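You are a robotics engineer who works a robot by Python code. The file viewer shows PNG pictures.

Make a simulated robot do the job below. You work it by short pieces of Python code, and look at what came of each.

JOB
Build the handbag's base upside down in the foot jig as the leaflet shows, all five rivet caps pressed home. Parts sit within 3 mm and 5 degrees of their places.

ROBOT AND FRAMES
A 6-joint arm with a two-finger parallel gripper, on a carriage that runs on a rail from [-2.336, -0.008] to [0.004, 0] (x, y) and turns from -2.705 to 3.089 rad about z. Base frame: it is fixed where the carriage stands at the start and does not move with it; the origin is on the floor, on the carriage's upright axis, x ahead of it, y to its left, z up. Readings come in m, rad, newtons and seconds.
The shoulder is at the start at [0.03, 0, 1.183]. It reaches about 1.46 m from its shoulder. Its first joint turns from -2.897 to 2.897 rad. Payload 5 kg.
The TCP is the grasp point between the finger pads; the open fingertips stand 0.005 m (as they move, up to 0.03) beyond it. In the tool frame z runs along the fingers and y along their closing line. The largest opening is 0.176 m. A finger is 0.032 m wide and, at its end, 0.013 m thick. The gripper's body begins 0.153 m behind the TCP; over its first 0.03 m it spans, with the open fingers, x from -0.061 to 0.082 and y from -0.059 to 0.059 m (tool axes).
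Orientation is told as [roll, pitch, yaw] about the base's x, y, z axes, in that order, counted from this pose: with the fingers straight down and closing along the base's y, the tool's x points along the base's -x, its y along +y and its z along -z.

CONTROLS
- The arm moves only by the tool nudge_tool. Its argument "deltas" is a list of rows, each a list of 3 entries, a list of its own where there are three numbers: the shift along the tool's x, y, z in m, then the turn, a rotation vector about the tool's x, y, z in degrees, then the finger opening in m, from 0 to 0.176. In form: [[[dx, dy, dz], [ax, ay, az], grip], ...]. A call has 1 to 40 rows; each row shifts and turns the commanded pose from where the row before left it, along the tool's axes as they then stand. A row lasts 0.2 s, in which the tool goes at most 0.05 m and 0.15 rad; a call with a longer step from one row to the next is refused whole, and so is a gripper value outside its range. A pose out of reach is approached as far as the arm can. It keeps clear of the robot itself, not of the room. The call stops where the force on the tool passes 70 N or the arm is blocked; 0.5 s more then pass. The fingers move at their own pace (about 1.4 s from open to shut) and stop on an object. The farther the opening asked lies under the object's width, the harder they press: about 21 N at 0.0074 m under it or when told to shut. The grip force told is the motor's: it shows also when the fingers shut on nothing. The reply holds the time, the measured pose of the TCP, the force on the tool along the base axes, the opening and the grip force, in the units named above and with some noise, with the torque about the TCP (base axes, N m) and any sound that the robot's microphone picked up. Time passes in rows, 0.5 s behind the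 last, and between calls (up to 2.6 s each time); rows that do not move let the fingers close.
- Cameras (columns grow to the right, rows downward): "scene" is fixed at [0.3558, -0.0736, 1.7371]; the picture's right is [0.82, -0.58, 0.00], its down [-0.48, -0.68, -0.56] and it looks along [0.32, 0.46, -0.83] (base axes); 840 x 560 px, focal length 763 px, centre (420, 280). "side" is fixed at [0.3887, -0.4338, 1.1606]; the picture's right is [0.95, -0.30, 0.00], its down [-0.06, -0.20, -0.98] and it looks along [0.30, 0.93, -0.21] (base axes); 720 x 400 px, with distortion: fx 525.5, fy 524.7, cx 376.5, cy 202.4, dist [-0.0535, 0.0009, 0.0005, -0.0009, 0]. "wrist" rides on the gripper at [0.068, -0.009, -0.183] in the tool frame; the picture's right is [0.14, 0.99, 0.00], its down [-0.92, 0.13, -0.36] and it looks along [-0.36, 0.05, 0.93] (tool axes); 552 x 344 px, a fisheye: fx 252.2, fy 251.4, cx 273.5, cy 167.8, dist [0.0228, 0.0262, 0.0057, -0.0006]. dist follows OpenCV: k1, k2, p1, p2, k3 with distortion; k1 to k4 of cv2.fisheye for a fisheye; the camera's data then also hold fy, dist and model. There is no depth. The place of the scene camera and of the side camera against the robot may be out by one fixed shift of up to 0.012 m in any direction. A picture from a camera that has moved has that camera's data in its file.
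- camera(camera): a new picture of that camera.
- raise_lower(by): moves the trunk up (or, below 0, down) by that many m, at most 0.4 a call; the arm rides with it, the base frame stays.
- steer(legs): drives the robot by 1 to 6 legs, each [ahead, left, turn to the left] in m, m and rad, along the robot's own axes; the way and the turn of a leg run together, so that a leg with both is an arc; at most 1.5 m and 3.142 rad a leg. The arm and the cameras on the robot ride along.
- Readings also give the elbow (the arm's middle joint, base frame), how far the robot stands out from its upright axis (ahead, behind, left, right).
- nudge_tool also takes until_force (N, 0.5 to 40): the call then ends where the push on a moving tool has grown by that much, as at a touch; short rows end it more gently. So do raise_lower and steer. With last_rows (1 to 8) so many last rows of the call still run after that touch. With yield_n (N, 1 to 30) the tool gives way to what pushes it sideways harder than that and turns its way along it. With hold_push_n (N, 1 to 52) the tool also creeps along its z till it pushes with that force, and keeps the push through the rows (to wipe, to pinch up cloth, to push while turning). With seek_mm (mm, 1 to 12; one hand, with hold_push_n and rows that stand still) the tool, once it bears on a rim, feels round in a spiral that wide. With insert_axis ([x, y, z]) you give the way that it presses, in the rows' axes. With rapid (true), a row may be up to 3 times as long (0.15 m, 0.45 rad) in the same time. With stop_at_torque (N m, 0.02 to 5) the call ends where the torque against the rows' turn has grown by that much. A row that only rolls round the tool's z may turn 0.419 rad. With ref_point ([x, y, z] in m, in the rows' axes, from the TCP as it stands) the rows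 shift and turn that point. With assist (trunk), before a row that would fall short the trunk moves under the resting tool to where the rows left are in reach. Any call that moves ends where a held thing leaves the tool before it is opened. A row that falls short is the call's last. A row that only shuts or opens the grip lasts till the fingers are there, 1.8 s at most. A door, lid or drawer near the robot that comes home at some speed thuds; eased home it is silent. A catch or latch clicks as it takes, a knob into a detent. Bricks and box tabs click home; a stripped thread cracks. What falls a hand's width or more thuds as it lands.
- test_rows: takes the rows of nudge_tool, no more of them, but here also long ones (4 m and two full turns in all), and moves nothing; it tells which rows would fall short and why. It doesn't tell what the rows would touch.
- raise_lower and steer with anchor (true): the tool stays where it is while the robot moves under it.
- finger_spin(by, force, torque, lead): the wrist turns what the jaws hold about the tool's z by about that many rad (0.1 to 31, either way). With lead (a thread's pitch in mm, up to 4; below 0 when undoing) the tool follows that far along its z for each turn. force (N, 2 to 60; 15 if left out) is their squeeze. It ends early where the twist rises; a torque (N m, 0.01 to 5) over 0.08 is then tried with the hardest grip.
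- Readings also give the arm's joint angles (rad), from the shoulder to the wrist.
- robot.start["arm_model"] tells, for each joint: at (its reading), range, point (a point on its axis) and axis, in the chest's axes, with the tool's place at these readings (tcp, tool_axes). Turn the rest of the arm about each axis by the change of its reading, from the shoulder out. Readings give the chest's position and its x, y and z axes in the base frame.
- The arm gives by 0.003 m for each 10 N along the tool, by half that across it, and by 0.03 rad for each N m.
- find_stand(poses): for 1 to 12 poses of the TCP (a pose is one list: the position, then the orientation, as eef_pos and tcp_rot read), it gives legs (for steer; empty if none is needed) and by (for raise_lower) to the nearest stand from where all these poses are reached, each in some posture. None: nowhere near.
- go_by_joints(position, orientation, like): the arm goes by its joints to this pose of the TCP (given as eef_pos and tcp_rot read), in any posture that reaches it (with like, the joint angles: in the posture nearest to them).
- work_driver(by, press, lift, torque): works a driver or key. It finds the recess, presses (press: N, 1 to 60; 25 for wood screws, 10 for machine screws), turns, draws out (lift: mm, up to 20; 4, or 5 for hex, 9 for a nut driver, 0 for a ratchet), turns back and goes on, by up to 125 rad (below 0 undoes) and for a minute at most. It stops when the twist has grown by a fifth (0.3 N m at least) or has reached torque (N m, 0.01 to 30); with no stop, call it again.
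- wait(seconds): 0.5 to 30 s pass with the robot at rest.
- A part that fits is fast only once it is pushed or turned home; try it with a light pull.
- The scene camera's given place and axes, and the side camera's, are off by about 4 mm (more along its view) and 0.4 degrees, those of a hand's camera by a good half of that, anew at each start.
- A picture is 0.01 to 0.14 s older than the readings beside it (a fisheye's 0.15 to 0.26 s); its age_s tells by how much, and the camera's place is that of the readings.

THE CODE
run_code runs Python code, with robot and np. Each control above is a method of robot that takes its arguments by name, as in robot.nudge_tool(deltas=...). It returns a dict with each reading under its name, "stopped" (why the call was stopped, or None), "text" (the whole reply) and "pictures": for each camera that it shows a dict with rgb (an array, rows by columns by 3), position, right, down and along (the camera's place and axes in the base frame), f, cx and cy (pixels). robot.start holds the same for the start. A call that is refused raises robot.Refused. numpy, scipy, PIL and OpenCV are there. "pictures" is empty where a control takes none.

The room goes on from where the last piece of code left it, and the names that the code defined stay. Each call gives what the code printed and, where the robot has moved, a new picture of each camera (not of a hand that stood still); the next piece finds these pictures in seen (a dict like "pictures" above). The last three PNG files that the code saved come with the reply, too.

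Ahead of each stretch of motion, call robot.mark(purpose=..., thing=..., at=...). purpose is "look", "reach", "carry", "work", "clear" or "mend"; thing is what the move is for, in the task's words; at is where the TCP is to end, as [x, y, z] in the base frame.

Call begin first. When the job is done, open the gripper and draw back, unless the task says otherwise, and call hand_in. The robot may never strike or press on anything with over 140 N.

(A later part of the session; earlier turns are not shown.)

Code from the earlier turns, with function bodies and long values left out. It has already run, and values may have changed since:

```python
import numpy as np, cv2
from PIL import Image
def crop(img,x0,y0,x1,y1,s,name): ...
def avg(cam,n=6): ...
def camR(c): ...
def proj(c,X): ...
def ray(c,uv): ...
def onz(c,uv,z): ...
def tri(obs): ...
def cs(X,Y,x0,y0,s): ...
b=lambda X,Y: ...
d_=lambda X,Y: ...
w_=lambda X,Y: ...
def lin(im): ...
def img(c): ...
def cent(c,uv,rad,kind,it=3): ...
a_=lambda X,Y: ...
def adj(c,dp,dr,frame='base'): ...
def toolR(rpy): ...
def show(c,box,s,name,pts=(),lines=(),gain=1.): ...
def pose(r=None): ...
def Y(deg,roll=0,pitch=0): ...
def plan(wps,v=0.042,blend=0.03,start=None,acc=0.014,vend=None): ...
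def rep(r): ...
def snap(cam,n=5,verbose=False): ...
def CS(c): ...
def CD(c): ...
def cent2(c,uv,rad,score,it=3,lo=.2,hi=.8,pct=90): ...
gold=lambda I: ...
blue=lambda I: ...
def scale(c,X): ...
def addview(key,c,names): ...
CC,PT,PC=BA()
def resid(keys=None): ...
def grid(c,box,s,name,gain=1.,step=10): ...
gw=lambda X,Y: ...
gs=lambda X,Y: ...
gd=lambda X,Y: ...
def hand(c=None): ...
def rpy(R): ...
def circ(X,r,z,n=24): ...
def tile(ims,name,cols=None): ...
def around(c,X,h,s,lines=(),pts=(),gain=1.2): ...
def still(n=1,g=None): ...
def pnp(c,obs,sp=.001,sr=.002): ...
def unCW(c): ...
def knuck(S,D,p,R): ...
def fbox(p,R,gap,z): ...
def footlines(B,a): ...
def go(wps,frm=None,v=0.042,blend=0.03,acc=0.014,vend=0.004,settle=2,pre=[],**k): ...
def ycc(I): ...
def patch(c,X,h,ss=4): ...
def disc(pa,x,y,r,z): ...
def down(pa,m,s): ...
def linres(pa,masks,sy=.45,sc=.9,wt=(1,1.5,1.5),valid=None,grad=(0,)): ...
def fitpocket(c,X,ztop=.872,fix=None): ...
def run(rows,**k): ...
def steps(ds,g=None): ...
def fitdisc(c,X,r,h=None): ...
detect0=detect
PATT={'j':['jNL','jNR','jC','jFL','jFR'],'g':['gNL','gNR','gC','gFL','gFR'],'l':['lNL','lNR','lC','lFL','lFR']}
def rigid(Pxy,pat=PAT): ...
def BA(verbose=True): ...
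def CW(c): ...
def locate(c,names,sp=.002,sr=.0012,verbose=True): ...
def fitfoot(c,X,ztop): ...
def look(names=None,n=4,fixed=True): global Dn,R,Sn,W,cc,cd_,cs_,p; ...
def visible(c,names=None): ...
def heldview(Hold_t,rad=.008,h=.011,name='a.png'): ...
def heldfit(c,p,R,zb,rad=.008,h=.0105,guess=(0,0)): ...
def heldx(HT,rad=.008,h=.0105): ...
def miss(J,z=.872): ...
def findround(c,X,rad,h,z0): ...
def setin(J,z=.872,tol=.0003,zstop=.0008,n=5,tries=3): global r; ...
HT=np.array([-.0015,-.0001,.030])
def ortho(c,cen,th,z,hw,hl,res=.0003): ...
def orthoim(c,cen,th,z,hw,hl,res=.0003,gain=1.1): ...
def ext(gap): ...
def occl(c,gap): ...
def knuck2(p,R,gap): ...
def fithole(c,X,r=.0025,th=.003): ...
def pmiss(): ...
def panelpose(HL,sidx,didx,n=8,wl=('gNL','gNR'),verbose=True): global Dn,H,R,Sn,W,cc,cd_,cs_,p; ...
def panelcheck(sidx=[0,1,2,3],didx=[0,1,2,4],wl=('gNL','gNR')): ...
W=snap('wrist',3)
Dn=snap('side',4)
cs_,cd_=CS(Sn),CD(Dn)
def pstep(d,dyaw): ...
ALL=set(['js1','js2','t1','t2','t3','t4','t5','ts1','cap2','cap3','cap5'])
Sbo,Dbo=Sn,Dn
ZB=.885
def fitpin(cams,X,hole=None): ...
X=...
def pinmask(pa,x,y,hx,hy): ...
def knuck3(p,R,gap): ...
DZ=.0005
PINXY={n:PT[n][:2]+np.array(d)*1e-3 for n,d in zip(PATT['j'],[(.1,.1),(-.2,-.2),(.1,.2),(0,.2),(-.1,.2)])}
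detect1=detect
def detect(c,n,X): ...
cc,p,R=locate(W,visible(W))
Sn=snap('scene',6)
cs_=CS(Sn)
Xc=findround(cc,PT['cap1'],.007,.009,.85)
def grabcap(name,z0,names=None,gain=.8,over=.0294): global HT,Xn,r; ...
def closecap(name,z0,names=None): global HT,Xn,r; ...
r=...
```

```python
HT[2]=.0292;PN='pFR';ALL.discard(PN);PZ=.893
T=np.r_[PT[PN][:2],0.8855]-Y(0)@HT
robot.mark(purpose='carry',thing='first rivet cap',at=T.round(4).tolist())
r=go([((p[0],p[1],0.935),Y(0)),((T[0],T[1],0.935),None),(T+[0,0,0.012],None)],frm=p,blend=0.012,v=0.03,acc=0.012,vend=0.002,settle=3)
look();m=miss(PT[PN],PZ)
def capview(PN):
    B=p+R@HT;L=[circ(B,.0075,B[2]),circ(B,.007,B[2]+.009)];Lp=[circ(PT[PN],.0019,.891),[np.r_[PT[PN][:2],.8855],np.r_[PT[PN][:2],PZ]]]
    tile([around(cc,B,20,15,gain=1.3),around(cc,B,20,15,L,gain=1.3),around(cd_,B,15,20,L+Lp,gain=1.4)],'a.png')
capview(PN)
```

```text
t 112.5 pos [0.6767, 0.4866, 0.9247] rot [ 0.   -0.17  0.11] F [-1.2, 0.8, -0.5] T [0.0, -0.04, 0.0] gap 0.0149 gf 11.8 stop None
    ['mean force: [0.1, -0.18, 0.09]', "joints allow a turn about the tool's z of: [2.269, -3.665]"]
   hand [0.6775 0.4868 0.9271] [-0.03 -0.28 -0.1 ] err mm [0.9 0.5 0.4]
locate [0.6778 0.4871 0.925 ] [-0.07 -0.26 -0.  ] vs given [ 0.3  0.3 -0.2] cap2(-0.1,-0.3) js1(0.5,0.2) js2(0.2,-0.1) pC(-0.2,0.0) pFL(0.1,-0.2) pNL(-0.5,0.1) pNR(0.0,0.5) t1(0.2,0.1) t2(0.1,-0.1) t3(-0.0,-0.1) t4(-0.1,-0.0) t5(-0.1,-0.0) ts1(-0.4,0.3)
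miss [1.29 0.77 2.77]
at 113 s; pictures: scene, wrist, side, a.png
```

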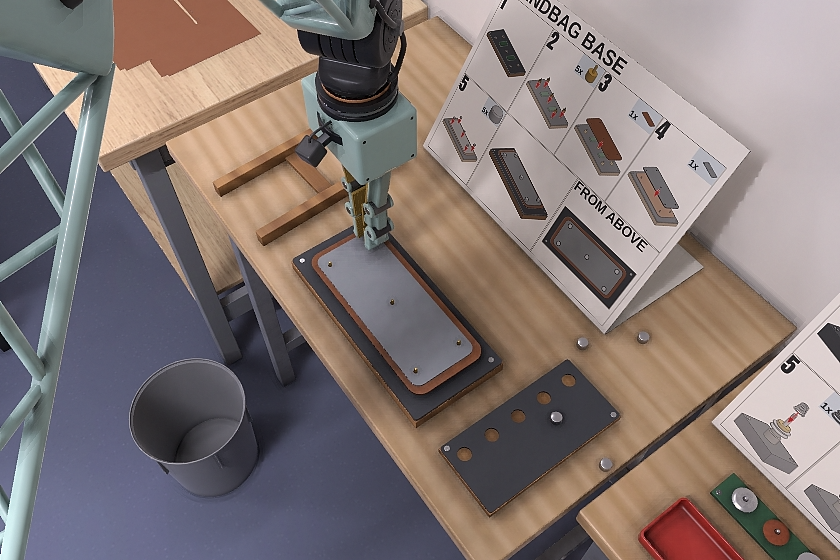

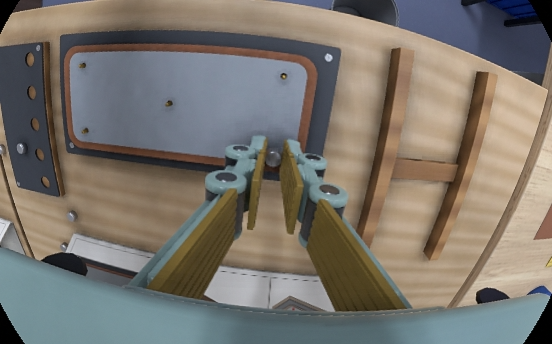

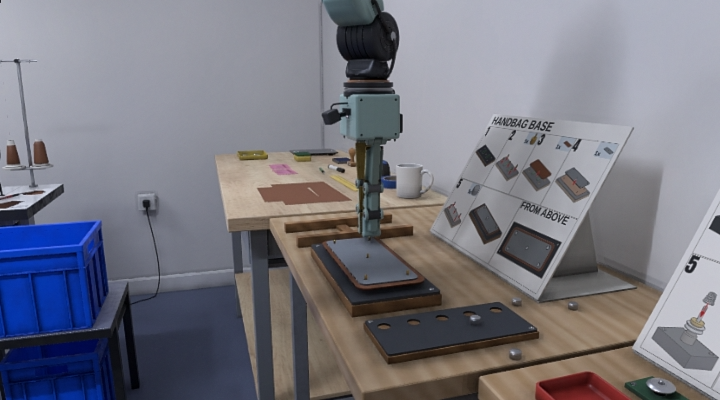

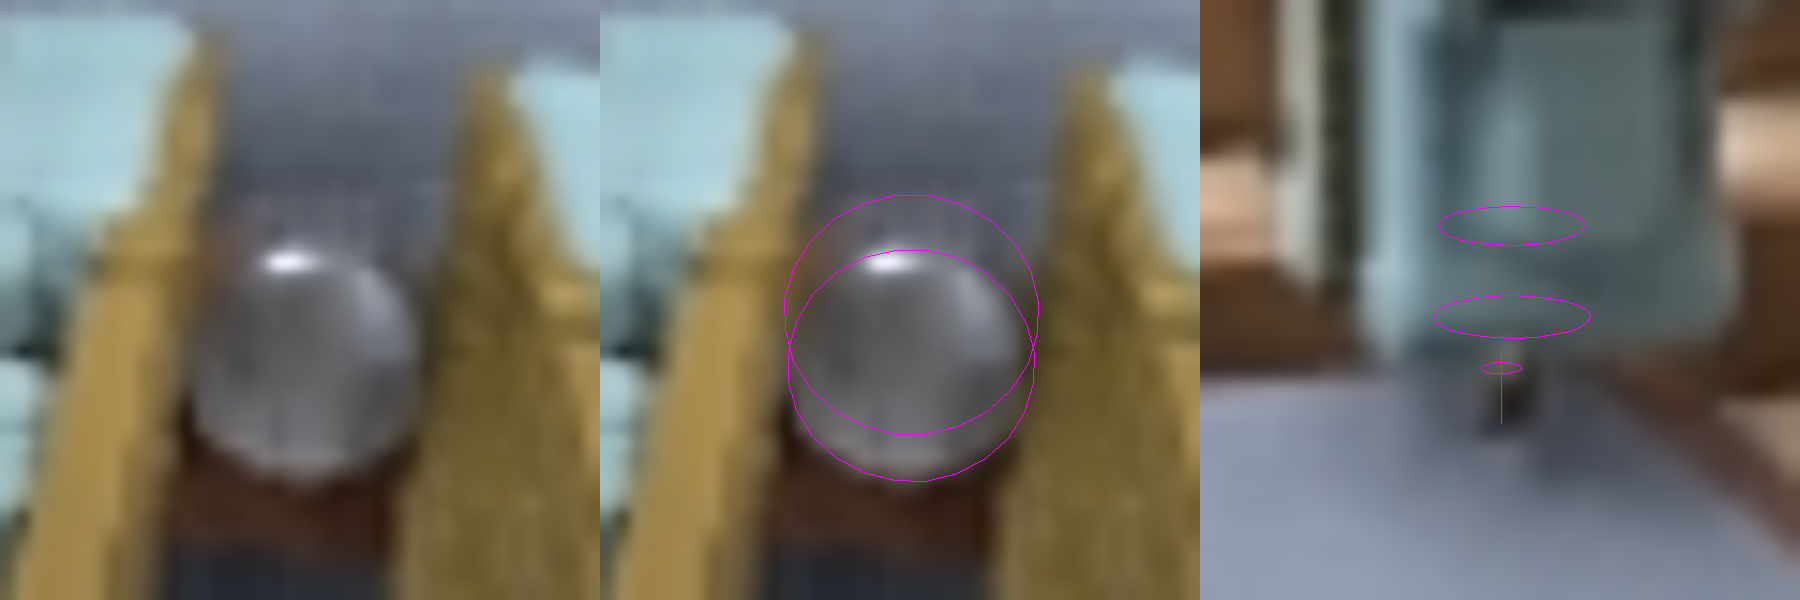

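```python
HT[1]=-.00025;m=miss(PT[PN],PZ)
r=run(steps([(-m[0]*.7,-m[1]*.7,-.0018)])+still(2))
look(fixed=False);m=miss(PT[PN],PZ)
if np.hypot(*m[:2])<.001:
    r=run(steps([(-m[0]*.6,-m[1]*.6,-.0005)]+[(0,0,-.001)]*9)+still(1),until_force=3.5)
    look();m=miss(PT[PN],PZ);capview(PN)
```

```text
miss [1.29 0.62 2.77]
t 113.2 pos [0.6759, 0.487, 0.9243] rot [ 0.   -0.17  0.11] F [0.8, 0.0, -0.1] T [-0.02, -0.02, 0.01] gap 0.0149 gf 11.9 stop None
    ['mean force: [0.15, -0.11, 0.09]', "joints allow a turn about the tool's z of: [2.269, -3.665]"]
locate [0.6773 0.4864 0.9233] [-0.04 -0.28  0.01] vs given [-0.2  0.8  0.5] cap2(0.0,-0.1) js1(0.3,0.0) js2(0.1,-0.1) pC(-0.2,-0.1) pFL(-0.0,-0.4) pNL(-0.4,0.1) pNR(-0.1,0.5) t2(0.0,0.0) t3(0.1,0.0) t4(0.0,-0.1) t5(0.0,-0.0) ts1(-0.6,0.4)
miss [ 0.81 -0.1   1.14]
t 115.8 pos [0.673, 0.4875, 0.9172] rot [ 0.   -0.29  0.11] F [0.4, 0.6, 0.8] T [0.0, 0.0, 0.02] gap 0.0149 gf 12.0 stop stopped in row 10: the force on the tool changed by as much as was asked; the commanded pose now lies on the row's line, as far along as the tool got
    ["joints allow a turn about the tool's z of: [2.269, -3.665]", "stopped in row 10: the force on the tool changed by as much as was asked; the commanded pose now lies on the row's line, as far along as the tool got"]
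locate [0.6756 0.4863 0.9166] [-0.05 -0.39 -0.01] vs given [-1.6  1.9 -1.3] cap2(-0.2,-0.0) js1(0.3,0.3) js2(0.3,-0.2) pC(-0.3,0.1) pFL(-0.1,-0.5) pNL(-0.1,0.0) pNR(-0.1,0.5) t2(0.1,-0.0) t3(0.1,-0.0) t4(-0.0,-0.1) t5(-0.0,0.1) ts1(-0.3,0.4)
miss [-0.81 -0.2  -5.54]
at 116 s; pictures: scene, wrist, side, a.png
```

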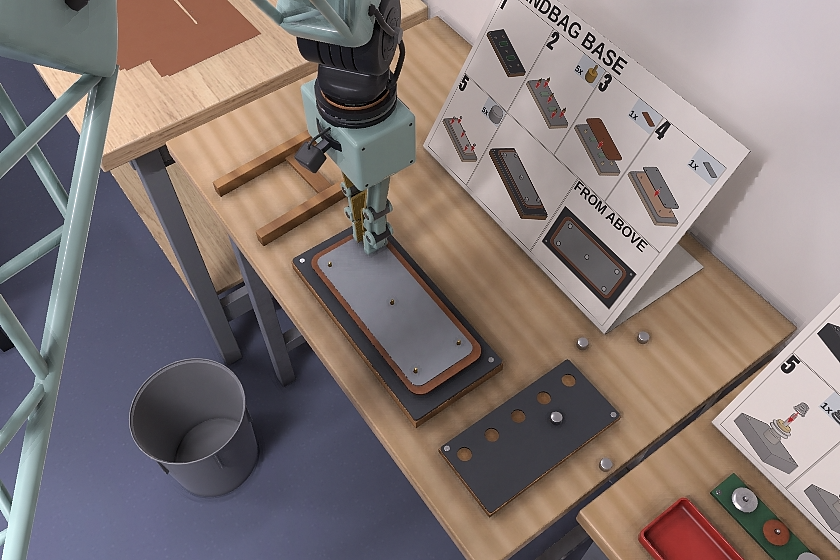

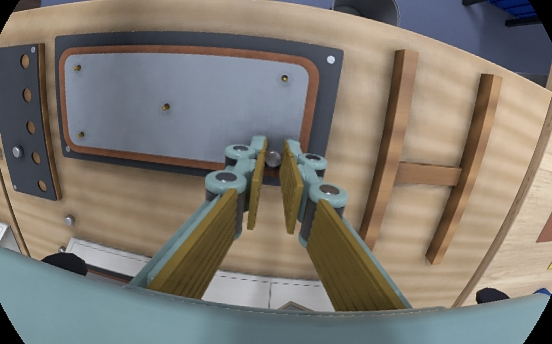

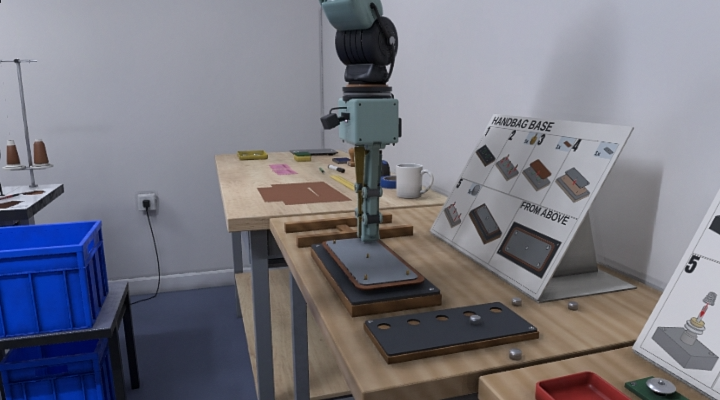

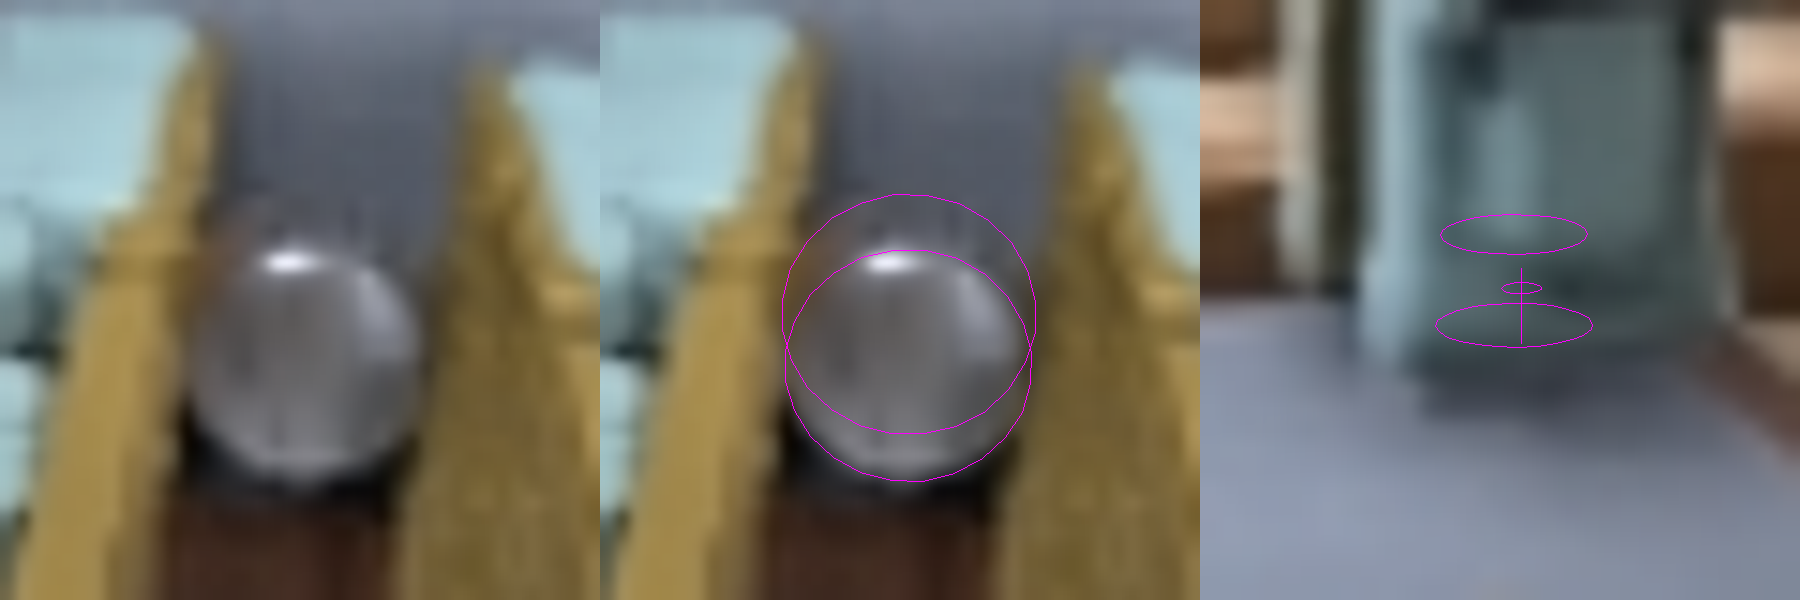

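```python
robot.mark(purpose='work',thing='first rivet cap',at=(p-[0,0,.002]).round(4).tolist())
r=run(steps([(.0005,0,0)],0.004)+still(1,0.004)+steps([(0,0,-.0015)]*7,0.004),until_force=20)
look();m=miss(PT[PN],PZ);capview(PN)
```

```text
t 117.8 pos [0.675, 0.4871, 0.9134] rot [ 0.   -0.29  0.11] F [-0.3, -1.1, 19.7] T [-0.04, 0.03, 0.02] gap 0.0143 gf 20.9 stop None
    ["joints allow a turn about the tool's z of: [2.269, -3.665]", 'heard: snap']
locate [0.6761 0.4863 0.9141] [-0.03 -0.38  0.09] vs given [-0.3  0.1  0.8] cap2(0.1,-0.2) js1(0.2,0.1) js2(0.5,-0.4) pC(-0.2,-0.0) pFL(-0.1,-0.8) pNL(-0.4,0.2) pNR(0.2,0.5) t2(-0.0,0.0) t3(-0.1,0.0) t4(0.1,0.0) t5(0.0,0.0)
miss [-0.38 -0.15 -8.09]
at 118 s; pictures: scene, wrist, side, a.png
```

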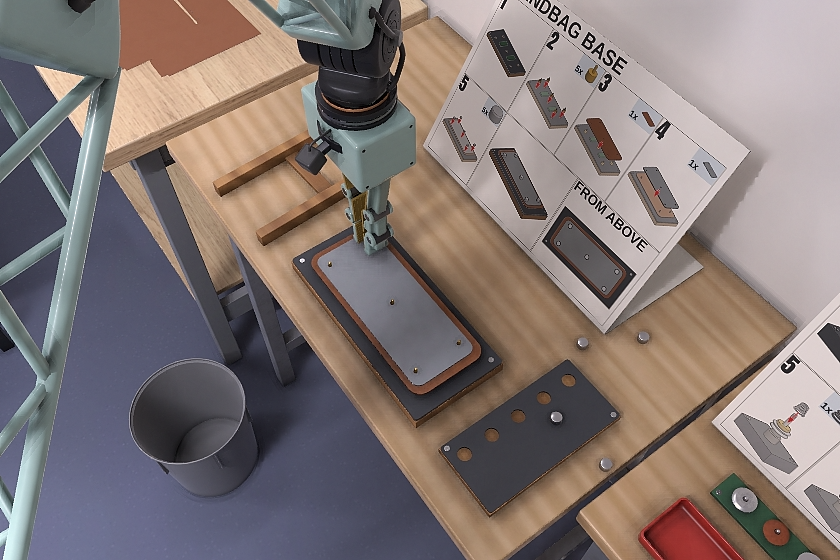

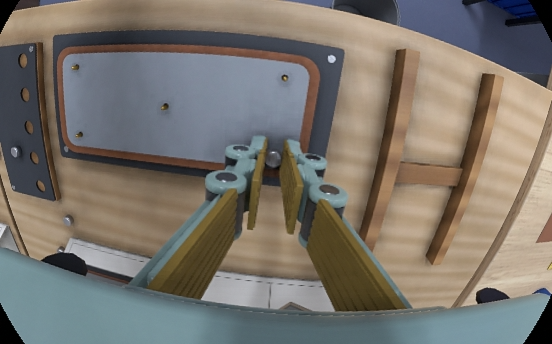

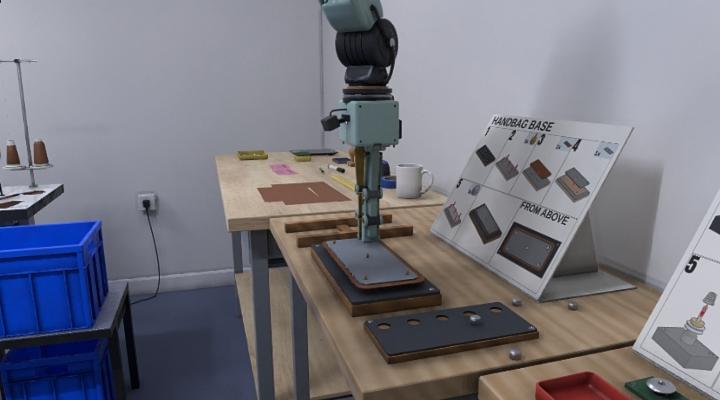

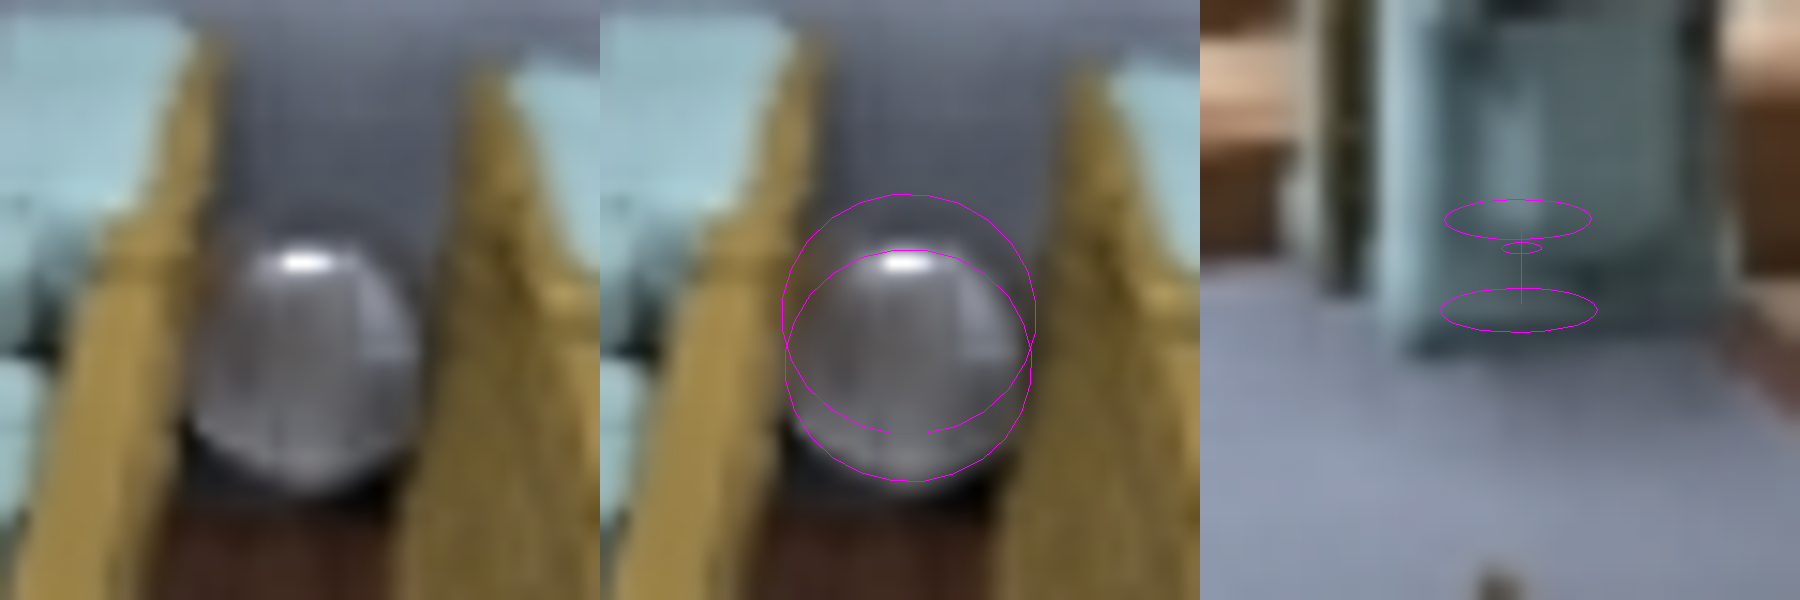

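```python
Dpre=snap('side',6);Spre=snap('scene',6)
r=run(steps([(0,0,.003),(0,0,.003),(0,0,.002)])+still(3))
look(n=6);m=miss(PT[PN],.885)
def diffview(A,Bq,box,s):
    d=np.abs(img(A)-img(Bq)).mean(2);x0,y0,x1,y1=box;return Image.fromarray(np.clip(d*8,0,255).astype(np.uint8)).convert('RGB').crop(box).resize(((x1-x0)*s,(y1-y0)*s),Image.NEAREST)
tile([diffview(Dpre,Dn,(300,215,460,305),6),diffview(Spre,Sn,(290,220,510,420),3)],'a.png')
```

```text
t 119.1 pos [0.6753, 0.4872, 0.9136] rot [ 0.   -0.29  0.11] F [0.1, 0.8, 2.6] T [-0.03, -0.04, -0.02] gap 0.0143 gf 20.8 stop None
    ['mean force: [1.06, -0.07, 2.68]', "joints allow a turn about the tool's z of: [2.269, -3.665]"]
locate [0.6765 0.4864 0.9137] [-0.06 -0.39  0.06] vs given [-0.2  0.2  0.2] cap2(0.0,-0.1) js1(0.3,-0.0) js2(0.3,-0.5) pC(-0.5,0.1) pFL(-0.0,-0.8) pNL(-0.4,0.1) pNR(-0.0,0.5) t2(0.1,0.0) t3(-0.0,0.0) t4(0.0,-0.0) t5(-0.0,0.1)
miss [ 0.04 -0.05 -0.45]
at 119 s; pictures: scene, wrist, side, a.png
```

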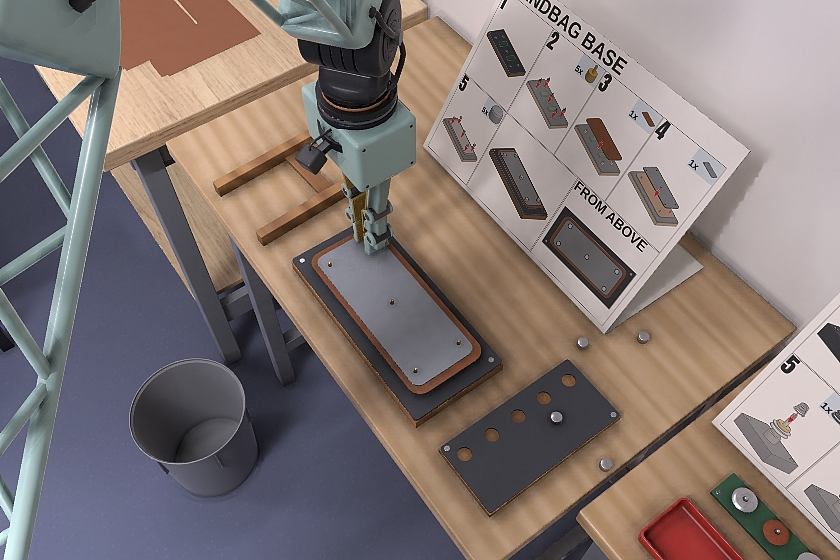

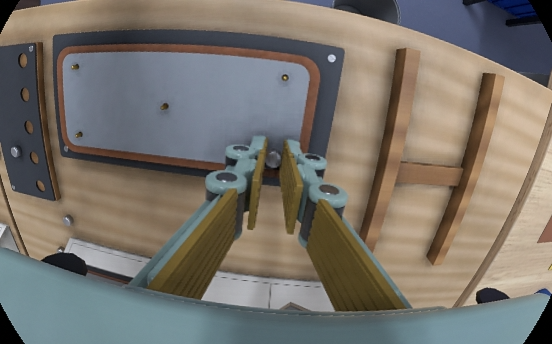

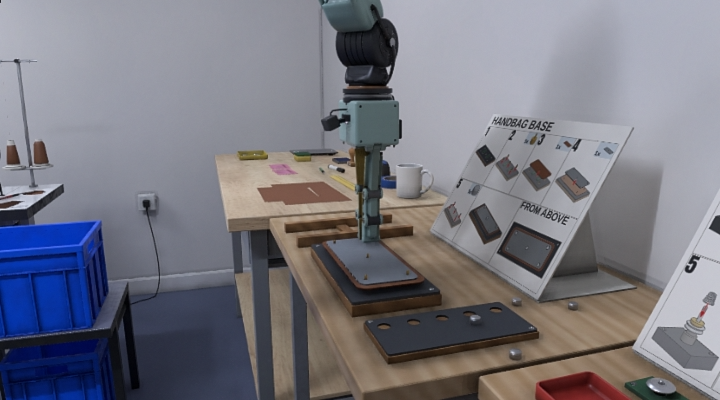

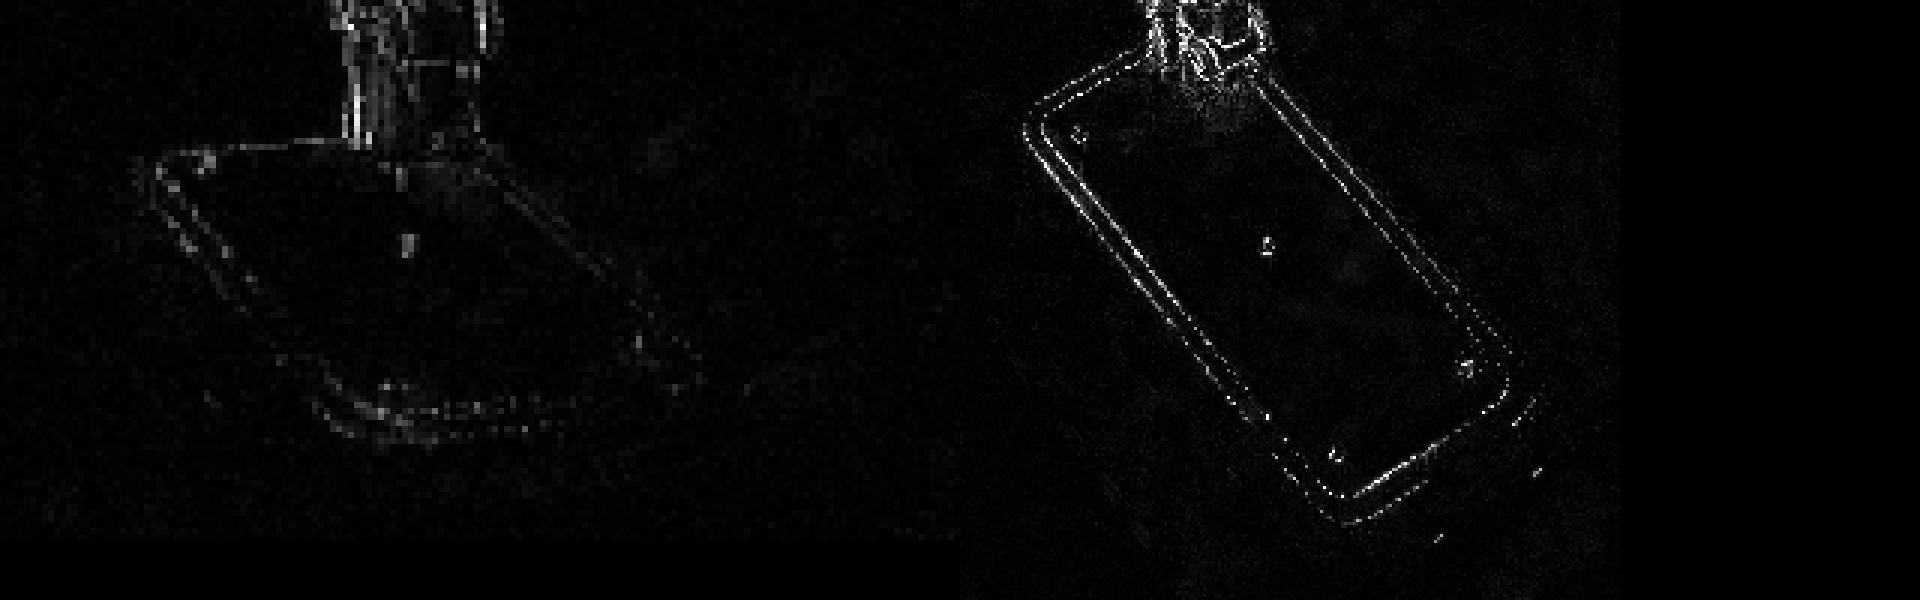

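```python
Dpre,Spre=Dn,Sn
r=run(steps([(0,0,.0015),(0,0,.0015)])+still(3))
look(n=6);m=miss(PT[PN],.885)
tile([diffview(Dpre,Dn,(300,215,460,305),6),diffview(Spre,Sn,(290,220,510,420),3)],'a.png')
tile([show(CD(Dpre),(340,220,430,295),10,None,gain=1.4),show(cd_,(340,220,430,295),10,None,gain=1.4)],'b.png')
```

```text
t 120.2 pos [0.6758, 0.4862, 0.9179] rot [ 0.11 -0.29  0.11] F [-0.3, 0.3, -1.5] T [0.07, -0.05, -0.01] gap 0.0143 gf 20.8 stop None
    ['mean force: [-0.31, 0.2, -1.09]', "joints allow a turn about the tool's z of: [2.269, -3.665]"]
locate [0.6765 0.4864 0.9168] [ 0.08 -0.34 -0.  ] vs given [ 0.2  0.3 -0.1] cap2(-0.2,-0.2) js1(0.3,0.3) js2(0.4,-0.4) pC(-0.4,0.1) pFL(0.1,-0.6) pNL(-0.4,0.2) pNR(-0.4,0.7) t2(0.1,-0.1) t3(0.1,0.0) t4(0.0,-0.1) t5(0.0,0.1) ts1(-0.4,0.4)
miss [ 0.06 -0.01  2.59]
at 120 s; pictures: scene, wrist, side, a.png, b.png
```

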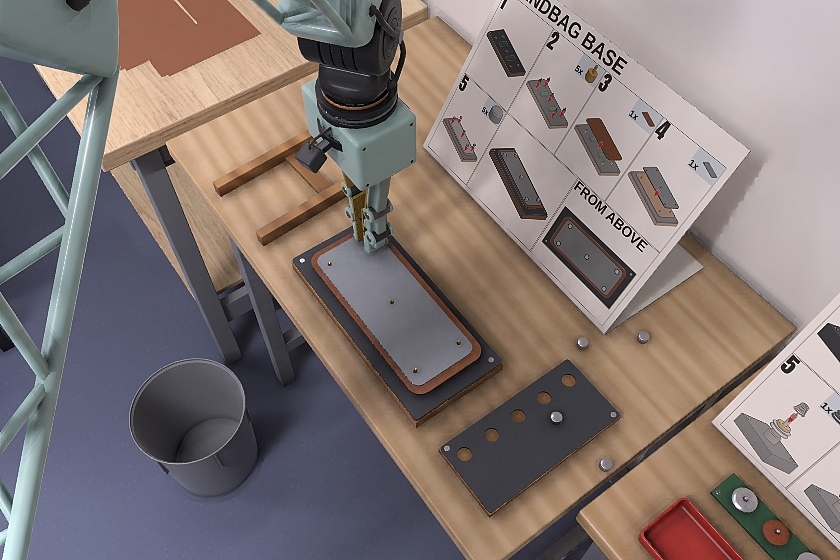

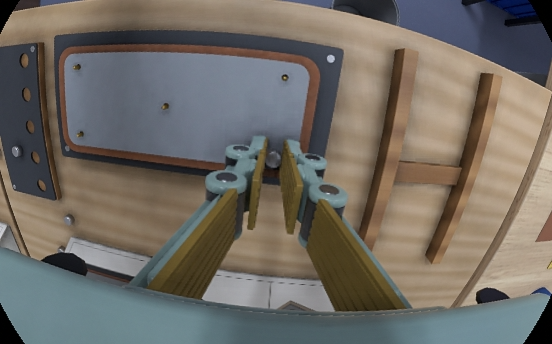

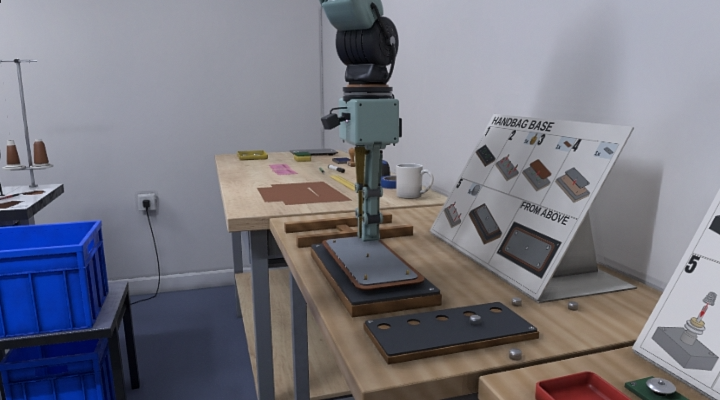

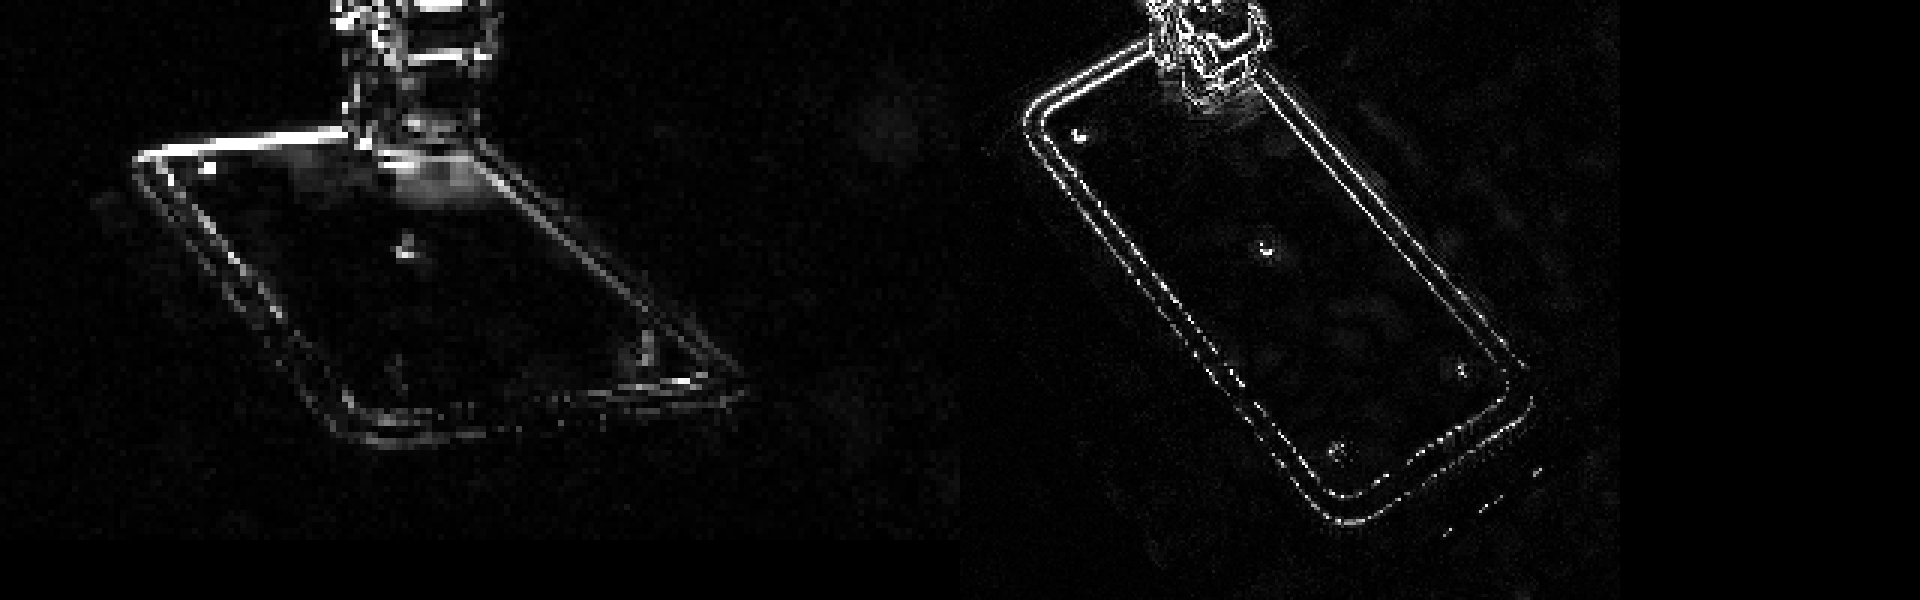

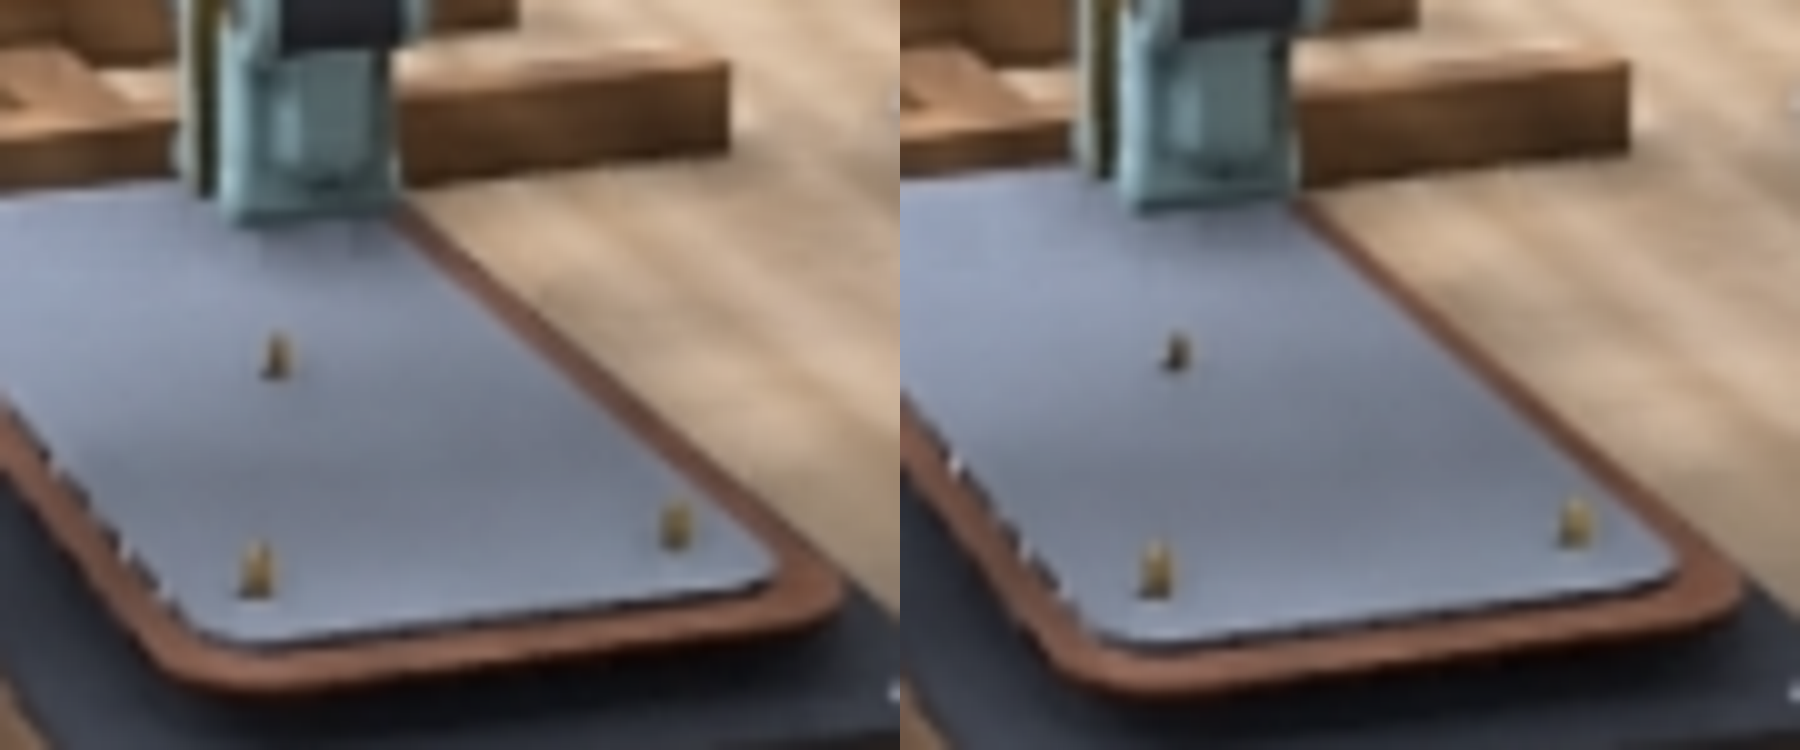

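```python
r=run(steps([(0,0,-.001)]*4)+still(1),until_force=3.5)
look(fixed=False);m=miss(PT[PN],.885)
assert m[2]<.0003
robot.mark(purpose='clear',thing='first rivet cap',at=[p[0],p[1],0.94])
r=run(steps([(0,0,.0008)],0.028)+still(1,0.028))
G=np.array([*PT['cap2'][:2],.8794]);ALL.discard('cap2')
robot.mark(purpose='reach',thing='second rivet cap',at=G.round(4).tolist())
r=go([((p[0],p[1],0.94),None),((G[0],G[1],0.94),Y(0)),((G[0],G[1],0.895),None)],frm=p,blend=0.018,settle=3)
look()
B=np.r_[PT[PN][:2],.885]
tile([around(c,B+[0,0,.004],15,20,[circ(B,.0075,.885),circ(B,.007,.894)],gain=1.3) for c in(cd_,cs_)],'a.png')
```

```text
t 121.4 pos [0.6753, 0.4873, 0.9143] rot [ 0.   -0.29  0.11] F [-0.7, 0.5, 0.8] T [0.02, 0.0, 0.01] gap 0.0143 gf 20.3 stop None
    ["joints allow a turn about the tool's z of: [2.269, -3.665]"]
locate [0.6766 0.4864 0.9138] [-0.09 -0.3   0.02] vs given [-0.5  1.  -0.8] cap2(0.1,-0.1) js1(0.3,0.1) js2(0.4,-0.3) pC(-0.5,0.3) pFL(0.1,-0.6) pNL(-0.6,0.2) pNR(-0.1,0.5) t2(0.1,-0.0) t3(0.0,-0.0) t4(0.0,-0.1) t5(-0.1,0.0) ts1(-0.6,0.5)
miss [ 0.11 -0.06 -0.41]
t 122.2 pos [0.6742, 0.4877, 0.9149] rot [ 0.   -0.17  0.11] F [-0.9, 1.2, 2.2] T [-0.04, 0.0, 0.02] gap 0.0277 gf 0.1 stop None
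    ["joints allow a turn about the tool's z of: [2.269, -3.665]"]
t 125.3 pos [0.8234, 0.205, 0.8983] rot [ 0.   -0.29  0.11] F [0.0, 0.0, -0.2] T [-0.01, 0.01, 0.01] gap 0.0277 gf 0.1 stop None
    ['mean force: [0.06, -0.02, -0.26]', "joints allow a turn about the tool's z of: [2.618, -3.142]"]
   hand [0.8242 0.2044 0.8996] [-0.03 -0.27  0.14] err mm [-0.8  0.8  4.6]
locate [0.826  0.204  0.8975] [-0.04 -0.28  0.11] vs given [ 1.7 -0.4 -0.3] cap5(0.1,0.0) js2(0.1,-0.3) t4(-0.1,0.0) t5(0.1,0.0)
at 125 s; pictures: scene, wrist, side, a.png
```

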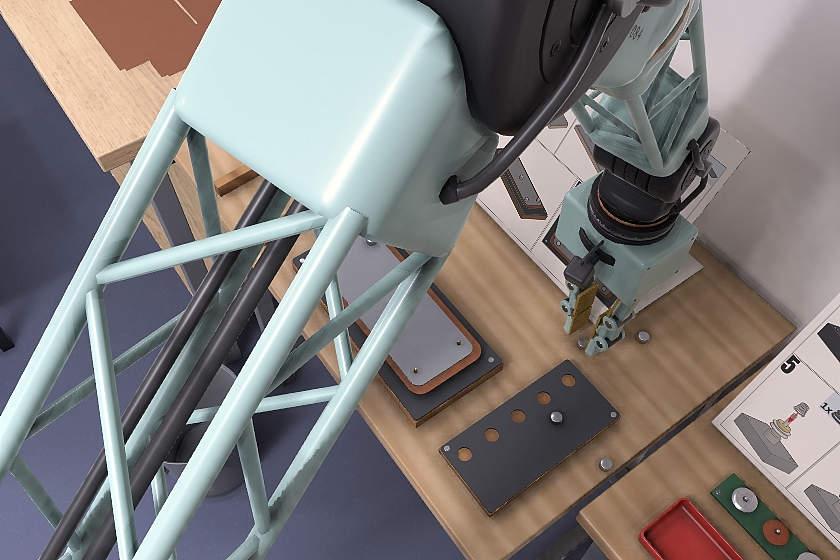

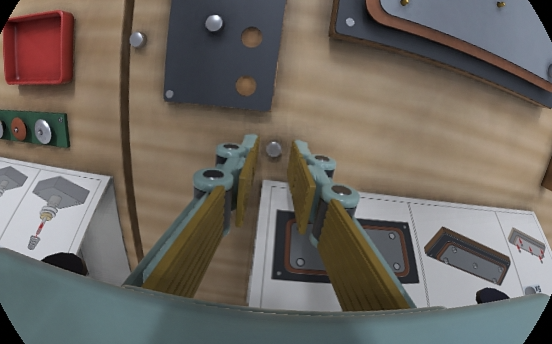

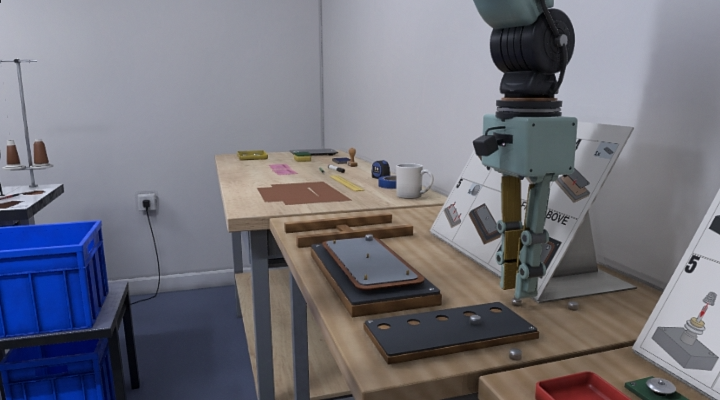

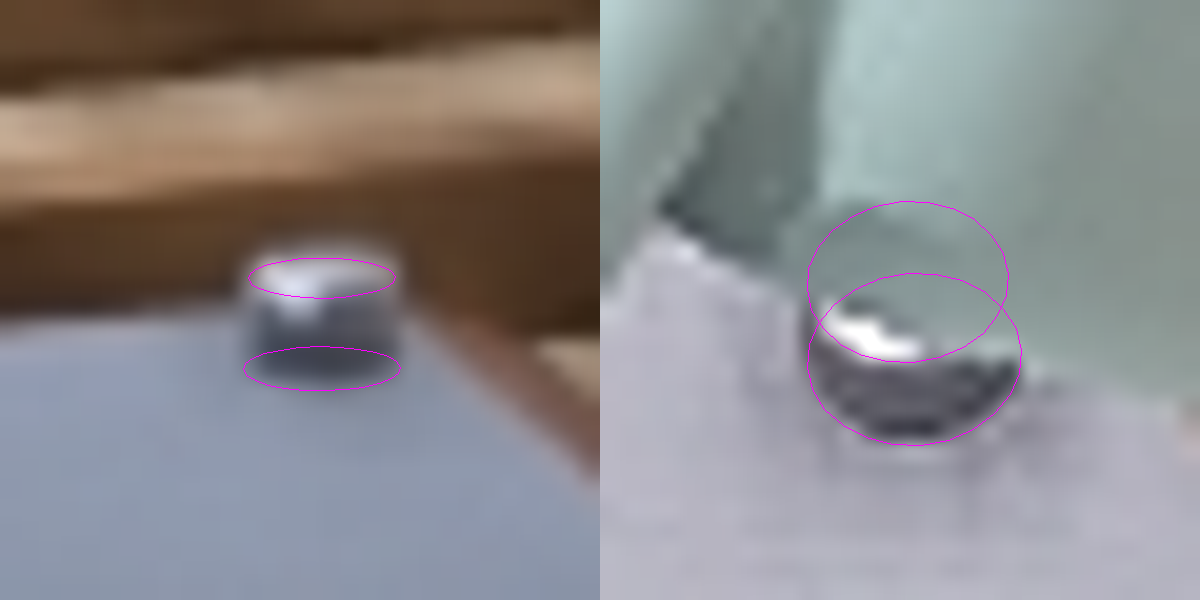

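```python
ZH=.8856
def carrycap(PN,via=[],yaw=0,label=''):
    global r,m
    ALL.discard(PN);T=np.r_[PT[PN][:2],ZH]-Y(yaw)@HT
    robot.mark(purpose='carry',thing=label,at=T.round(4).tolist())
    r=go([((p[0],p[1],0.938),None)]+via+[((T[0],T[1],0.938),Y(yaw)),(T+[0,0,0.0115],None)],frm=p,blend=0.015,vend=0.002,settle=3)
    look();m=miss(PT[PN],PZ);capview(PN)
ok=grabcap('cap2',.85,over=.0296)
if ok:
    HT[1]=-.00025;print(HT);tile([Image.open('a.png')],'b.png');carrycap('pFL',label='second rivet cap')
```

```text
cap at [0.826  0.2038 0.85  ]
t 127.0 pos [0.8237, 0.2033, 0.8798] rot [ 0.   -0.29  0.11] F [-0.4, -0.5, 0.4] T [-0.01, -0.01, 0.03] gap 0.0277 gf 0.1 stop stopped in row 6: the force on the tool changed by as much as was asked; the commanded pose now lies on the row's line, as far along as the tool got
    ["joints allow a turn about the tool's z of: [2.618, -3.142]", "stopped in row 6: the force on the tool changed by as much as was asked; the commanded pose now lies on the row's line, as far along as the tool got"]
   hand [0.8241 0.2023 0.8804] [-0.06 -0.34 -0.02] err mm [-1.9 -1.5  0.8]
locate [0.8256 0.2032 0.8781] [-0.07 -0.35  0.01] vs given [ 1.6  0.9 -0.5] cap5(0.2,-0.4) js2(0.1,-0.1) t4(-0.1,0.0) t5(0.0,0.1)
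cap rel tool mm [ 1.29  0.32 28.08]
t 128.0 pos [0.8236, 0.2033, 0.8797] rot [ 0.   -0.29  0.11] F [-0.1, -0.3, -0.4] T [-0.02, 0.01, 0.0] gap 0.015 gf 12.1 stop None
    ['mean force: [0.17, -0.25, -0.03]', "joints allow a turn about the tool's z of: [2.618, -3.142]"]
locate [0.8256 0.2031 0.878 ] [-0.08 -0.35 -0.  ] vs given [ 1.5  0.8 -0.6] cap5(0.1,-0.4) js2(0.2,-0.1) t4(-0.1,0.0) t5(0.1,0.1)
[ 0.00128539 -0.00025     0.02797905]
t 131.3 pos [0.6082, 0.4871, 0.9267] rot [ 0.   -0.29  0.11] F [-0.5, -0.6, -0.3] T [0.0, 0.02, 0.0] gap 0.015 gf 11.9 stop None
    ['mean force: [0.26, 0.17, 0.12]', "joints allow a turn about the tool's z of: [2.269, -3.665]"]
   hand [0.6081 0.4855 0.9271] [-0.14 -0.28  0.01] err mm [-3.3 -0.5  2.1]
locate [0.609  0.4864 0.9244] [-0.15 -0.29  0.  ] vs given [ 0.9  0.9 -0.9] js1(0.2,-0.1) js2(-0.2,0.5) pC(-0.2,-0.2) pNL(-0.1,0.1) pNR(0.2,0.3) t2(0.0,-0.0) t3(0.1,-0.1) t4(-0.1,-0.1) ts1(-0.3,0.5)
miss [-2.26  0.28  3.41]
at 131 s; pictures: scene, wrist, side, b.png, a.png
```

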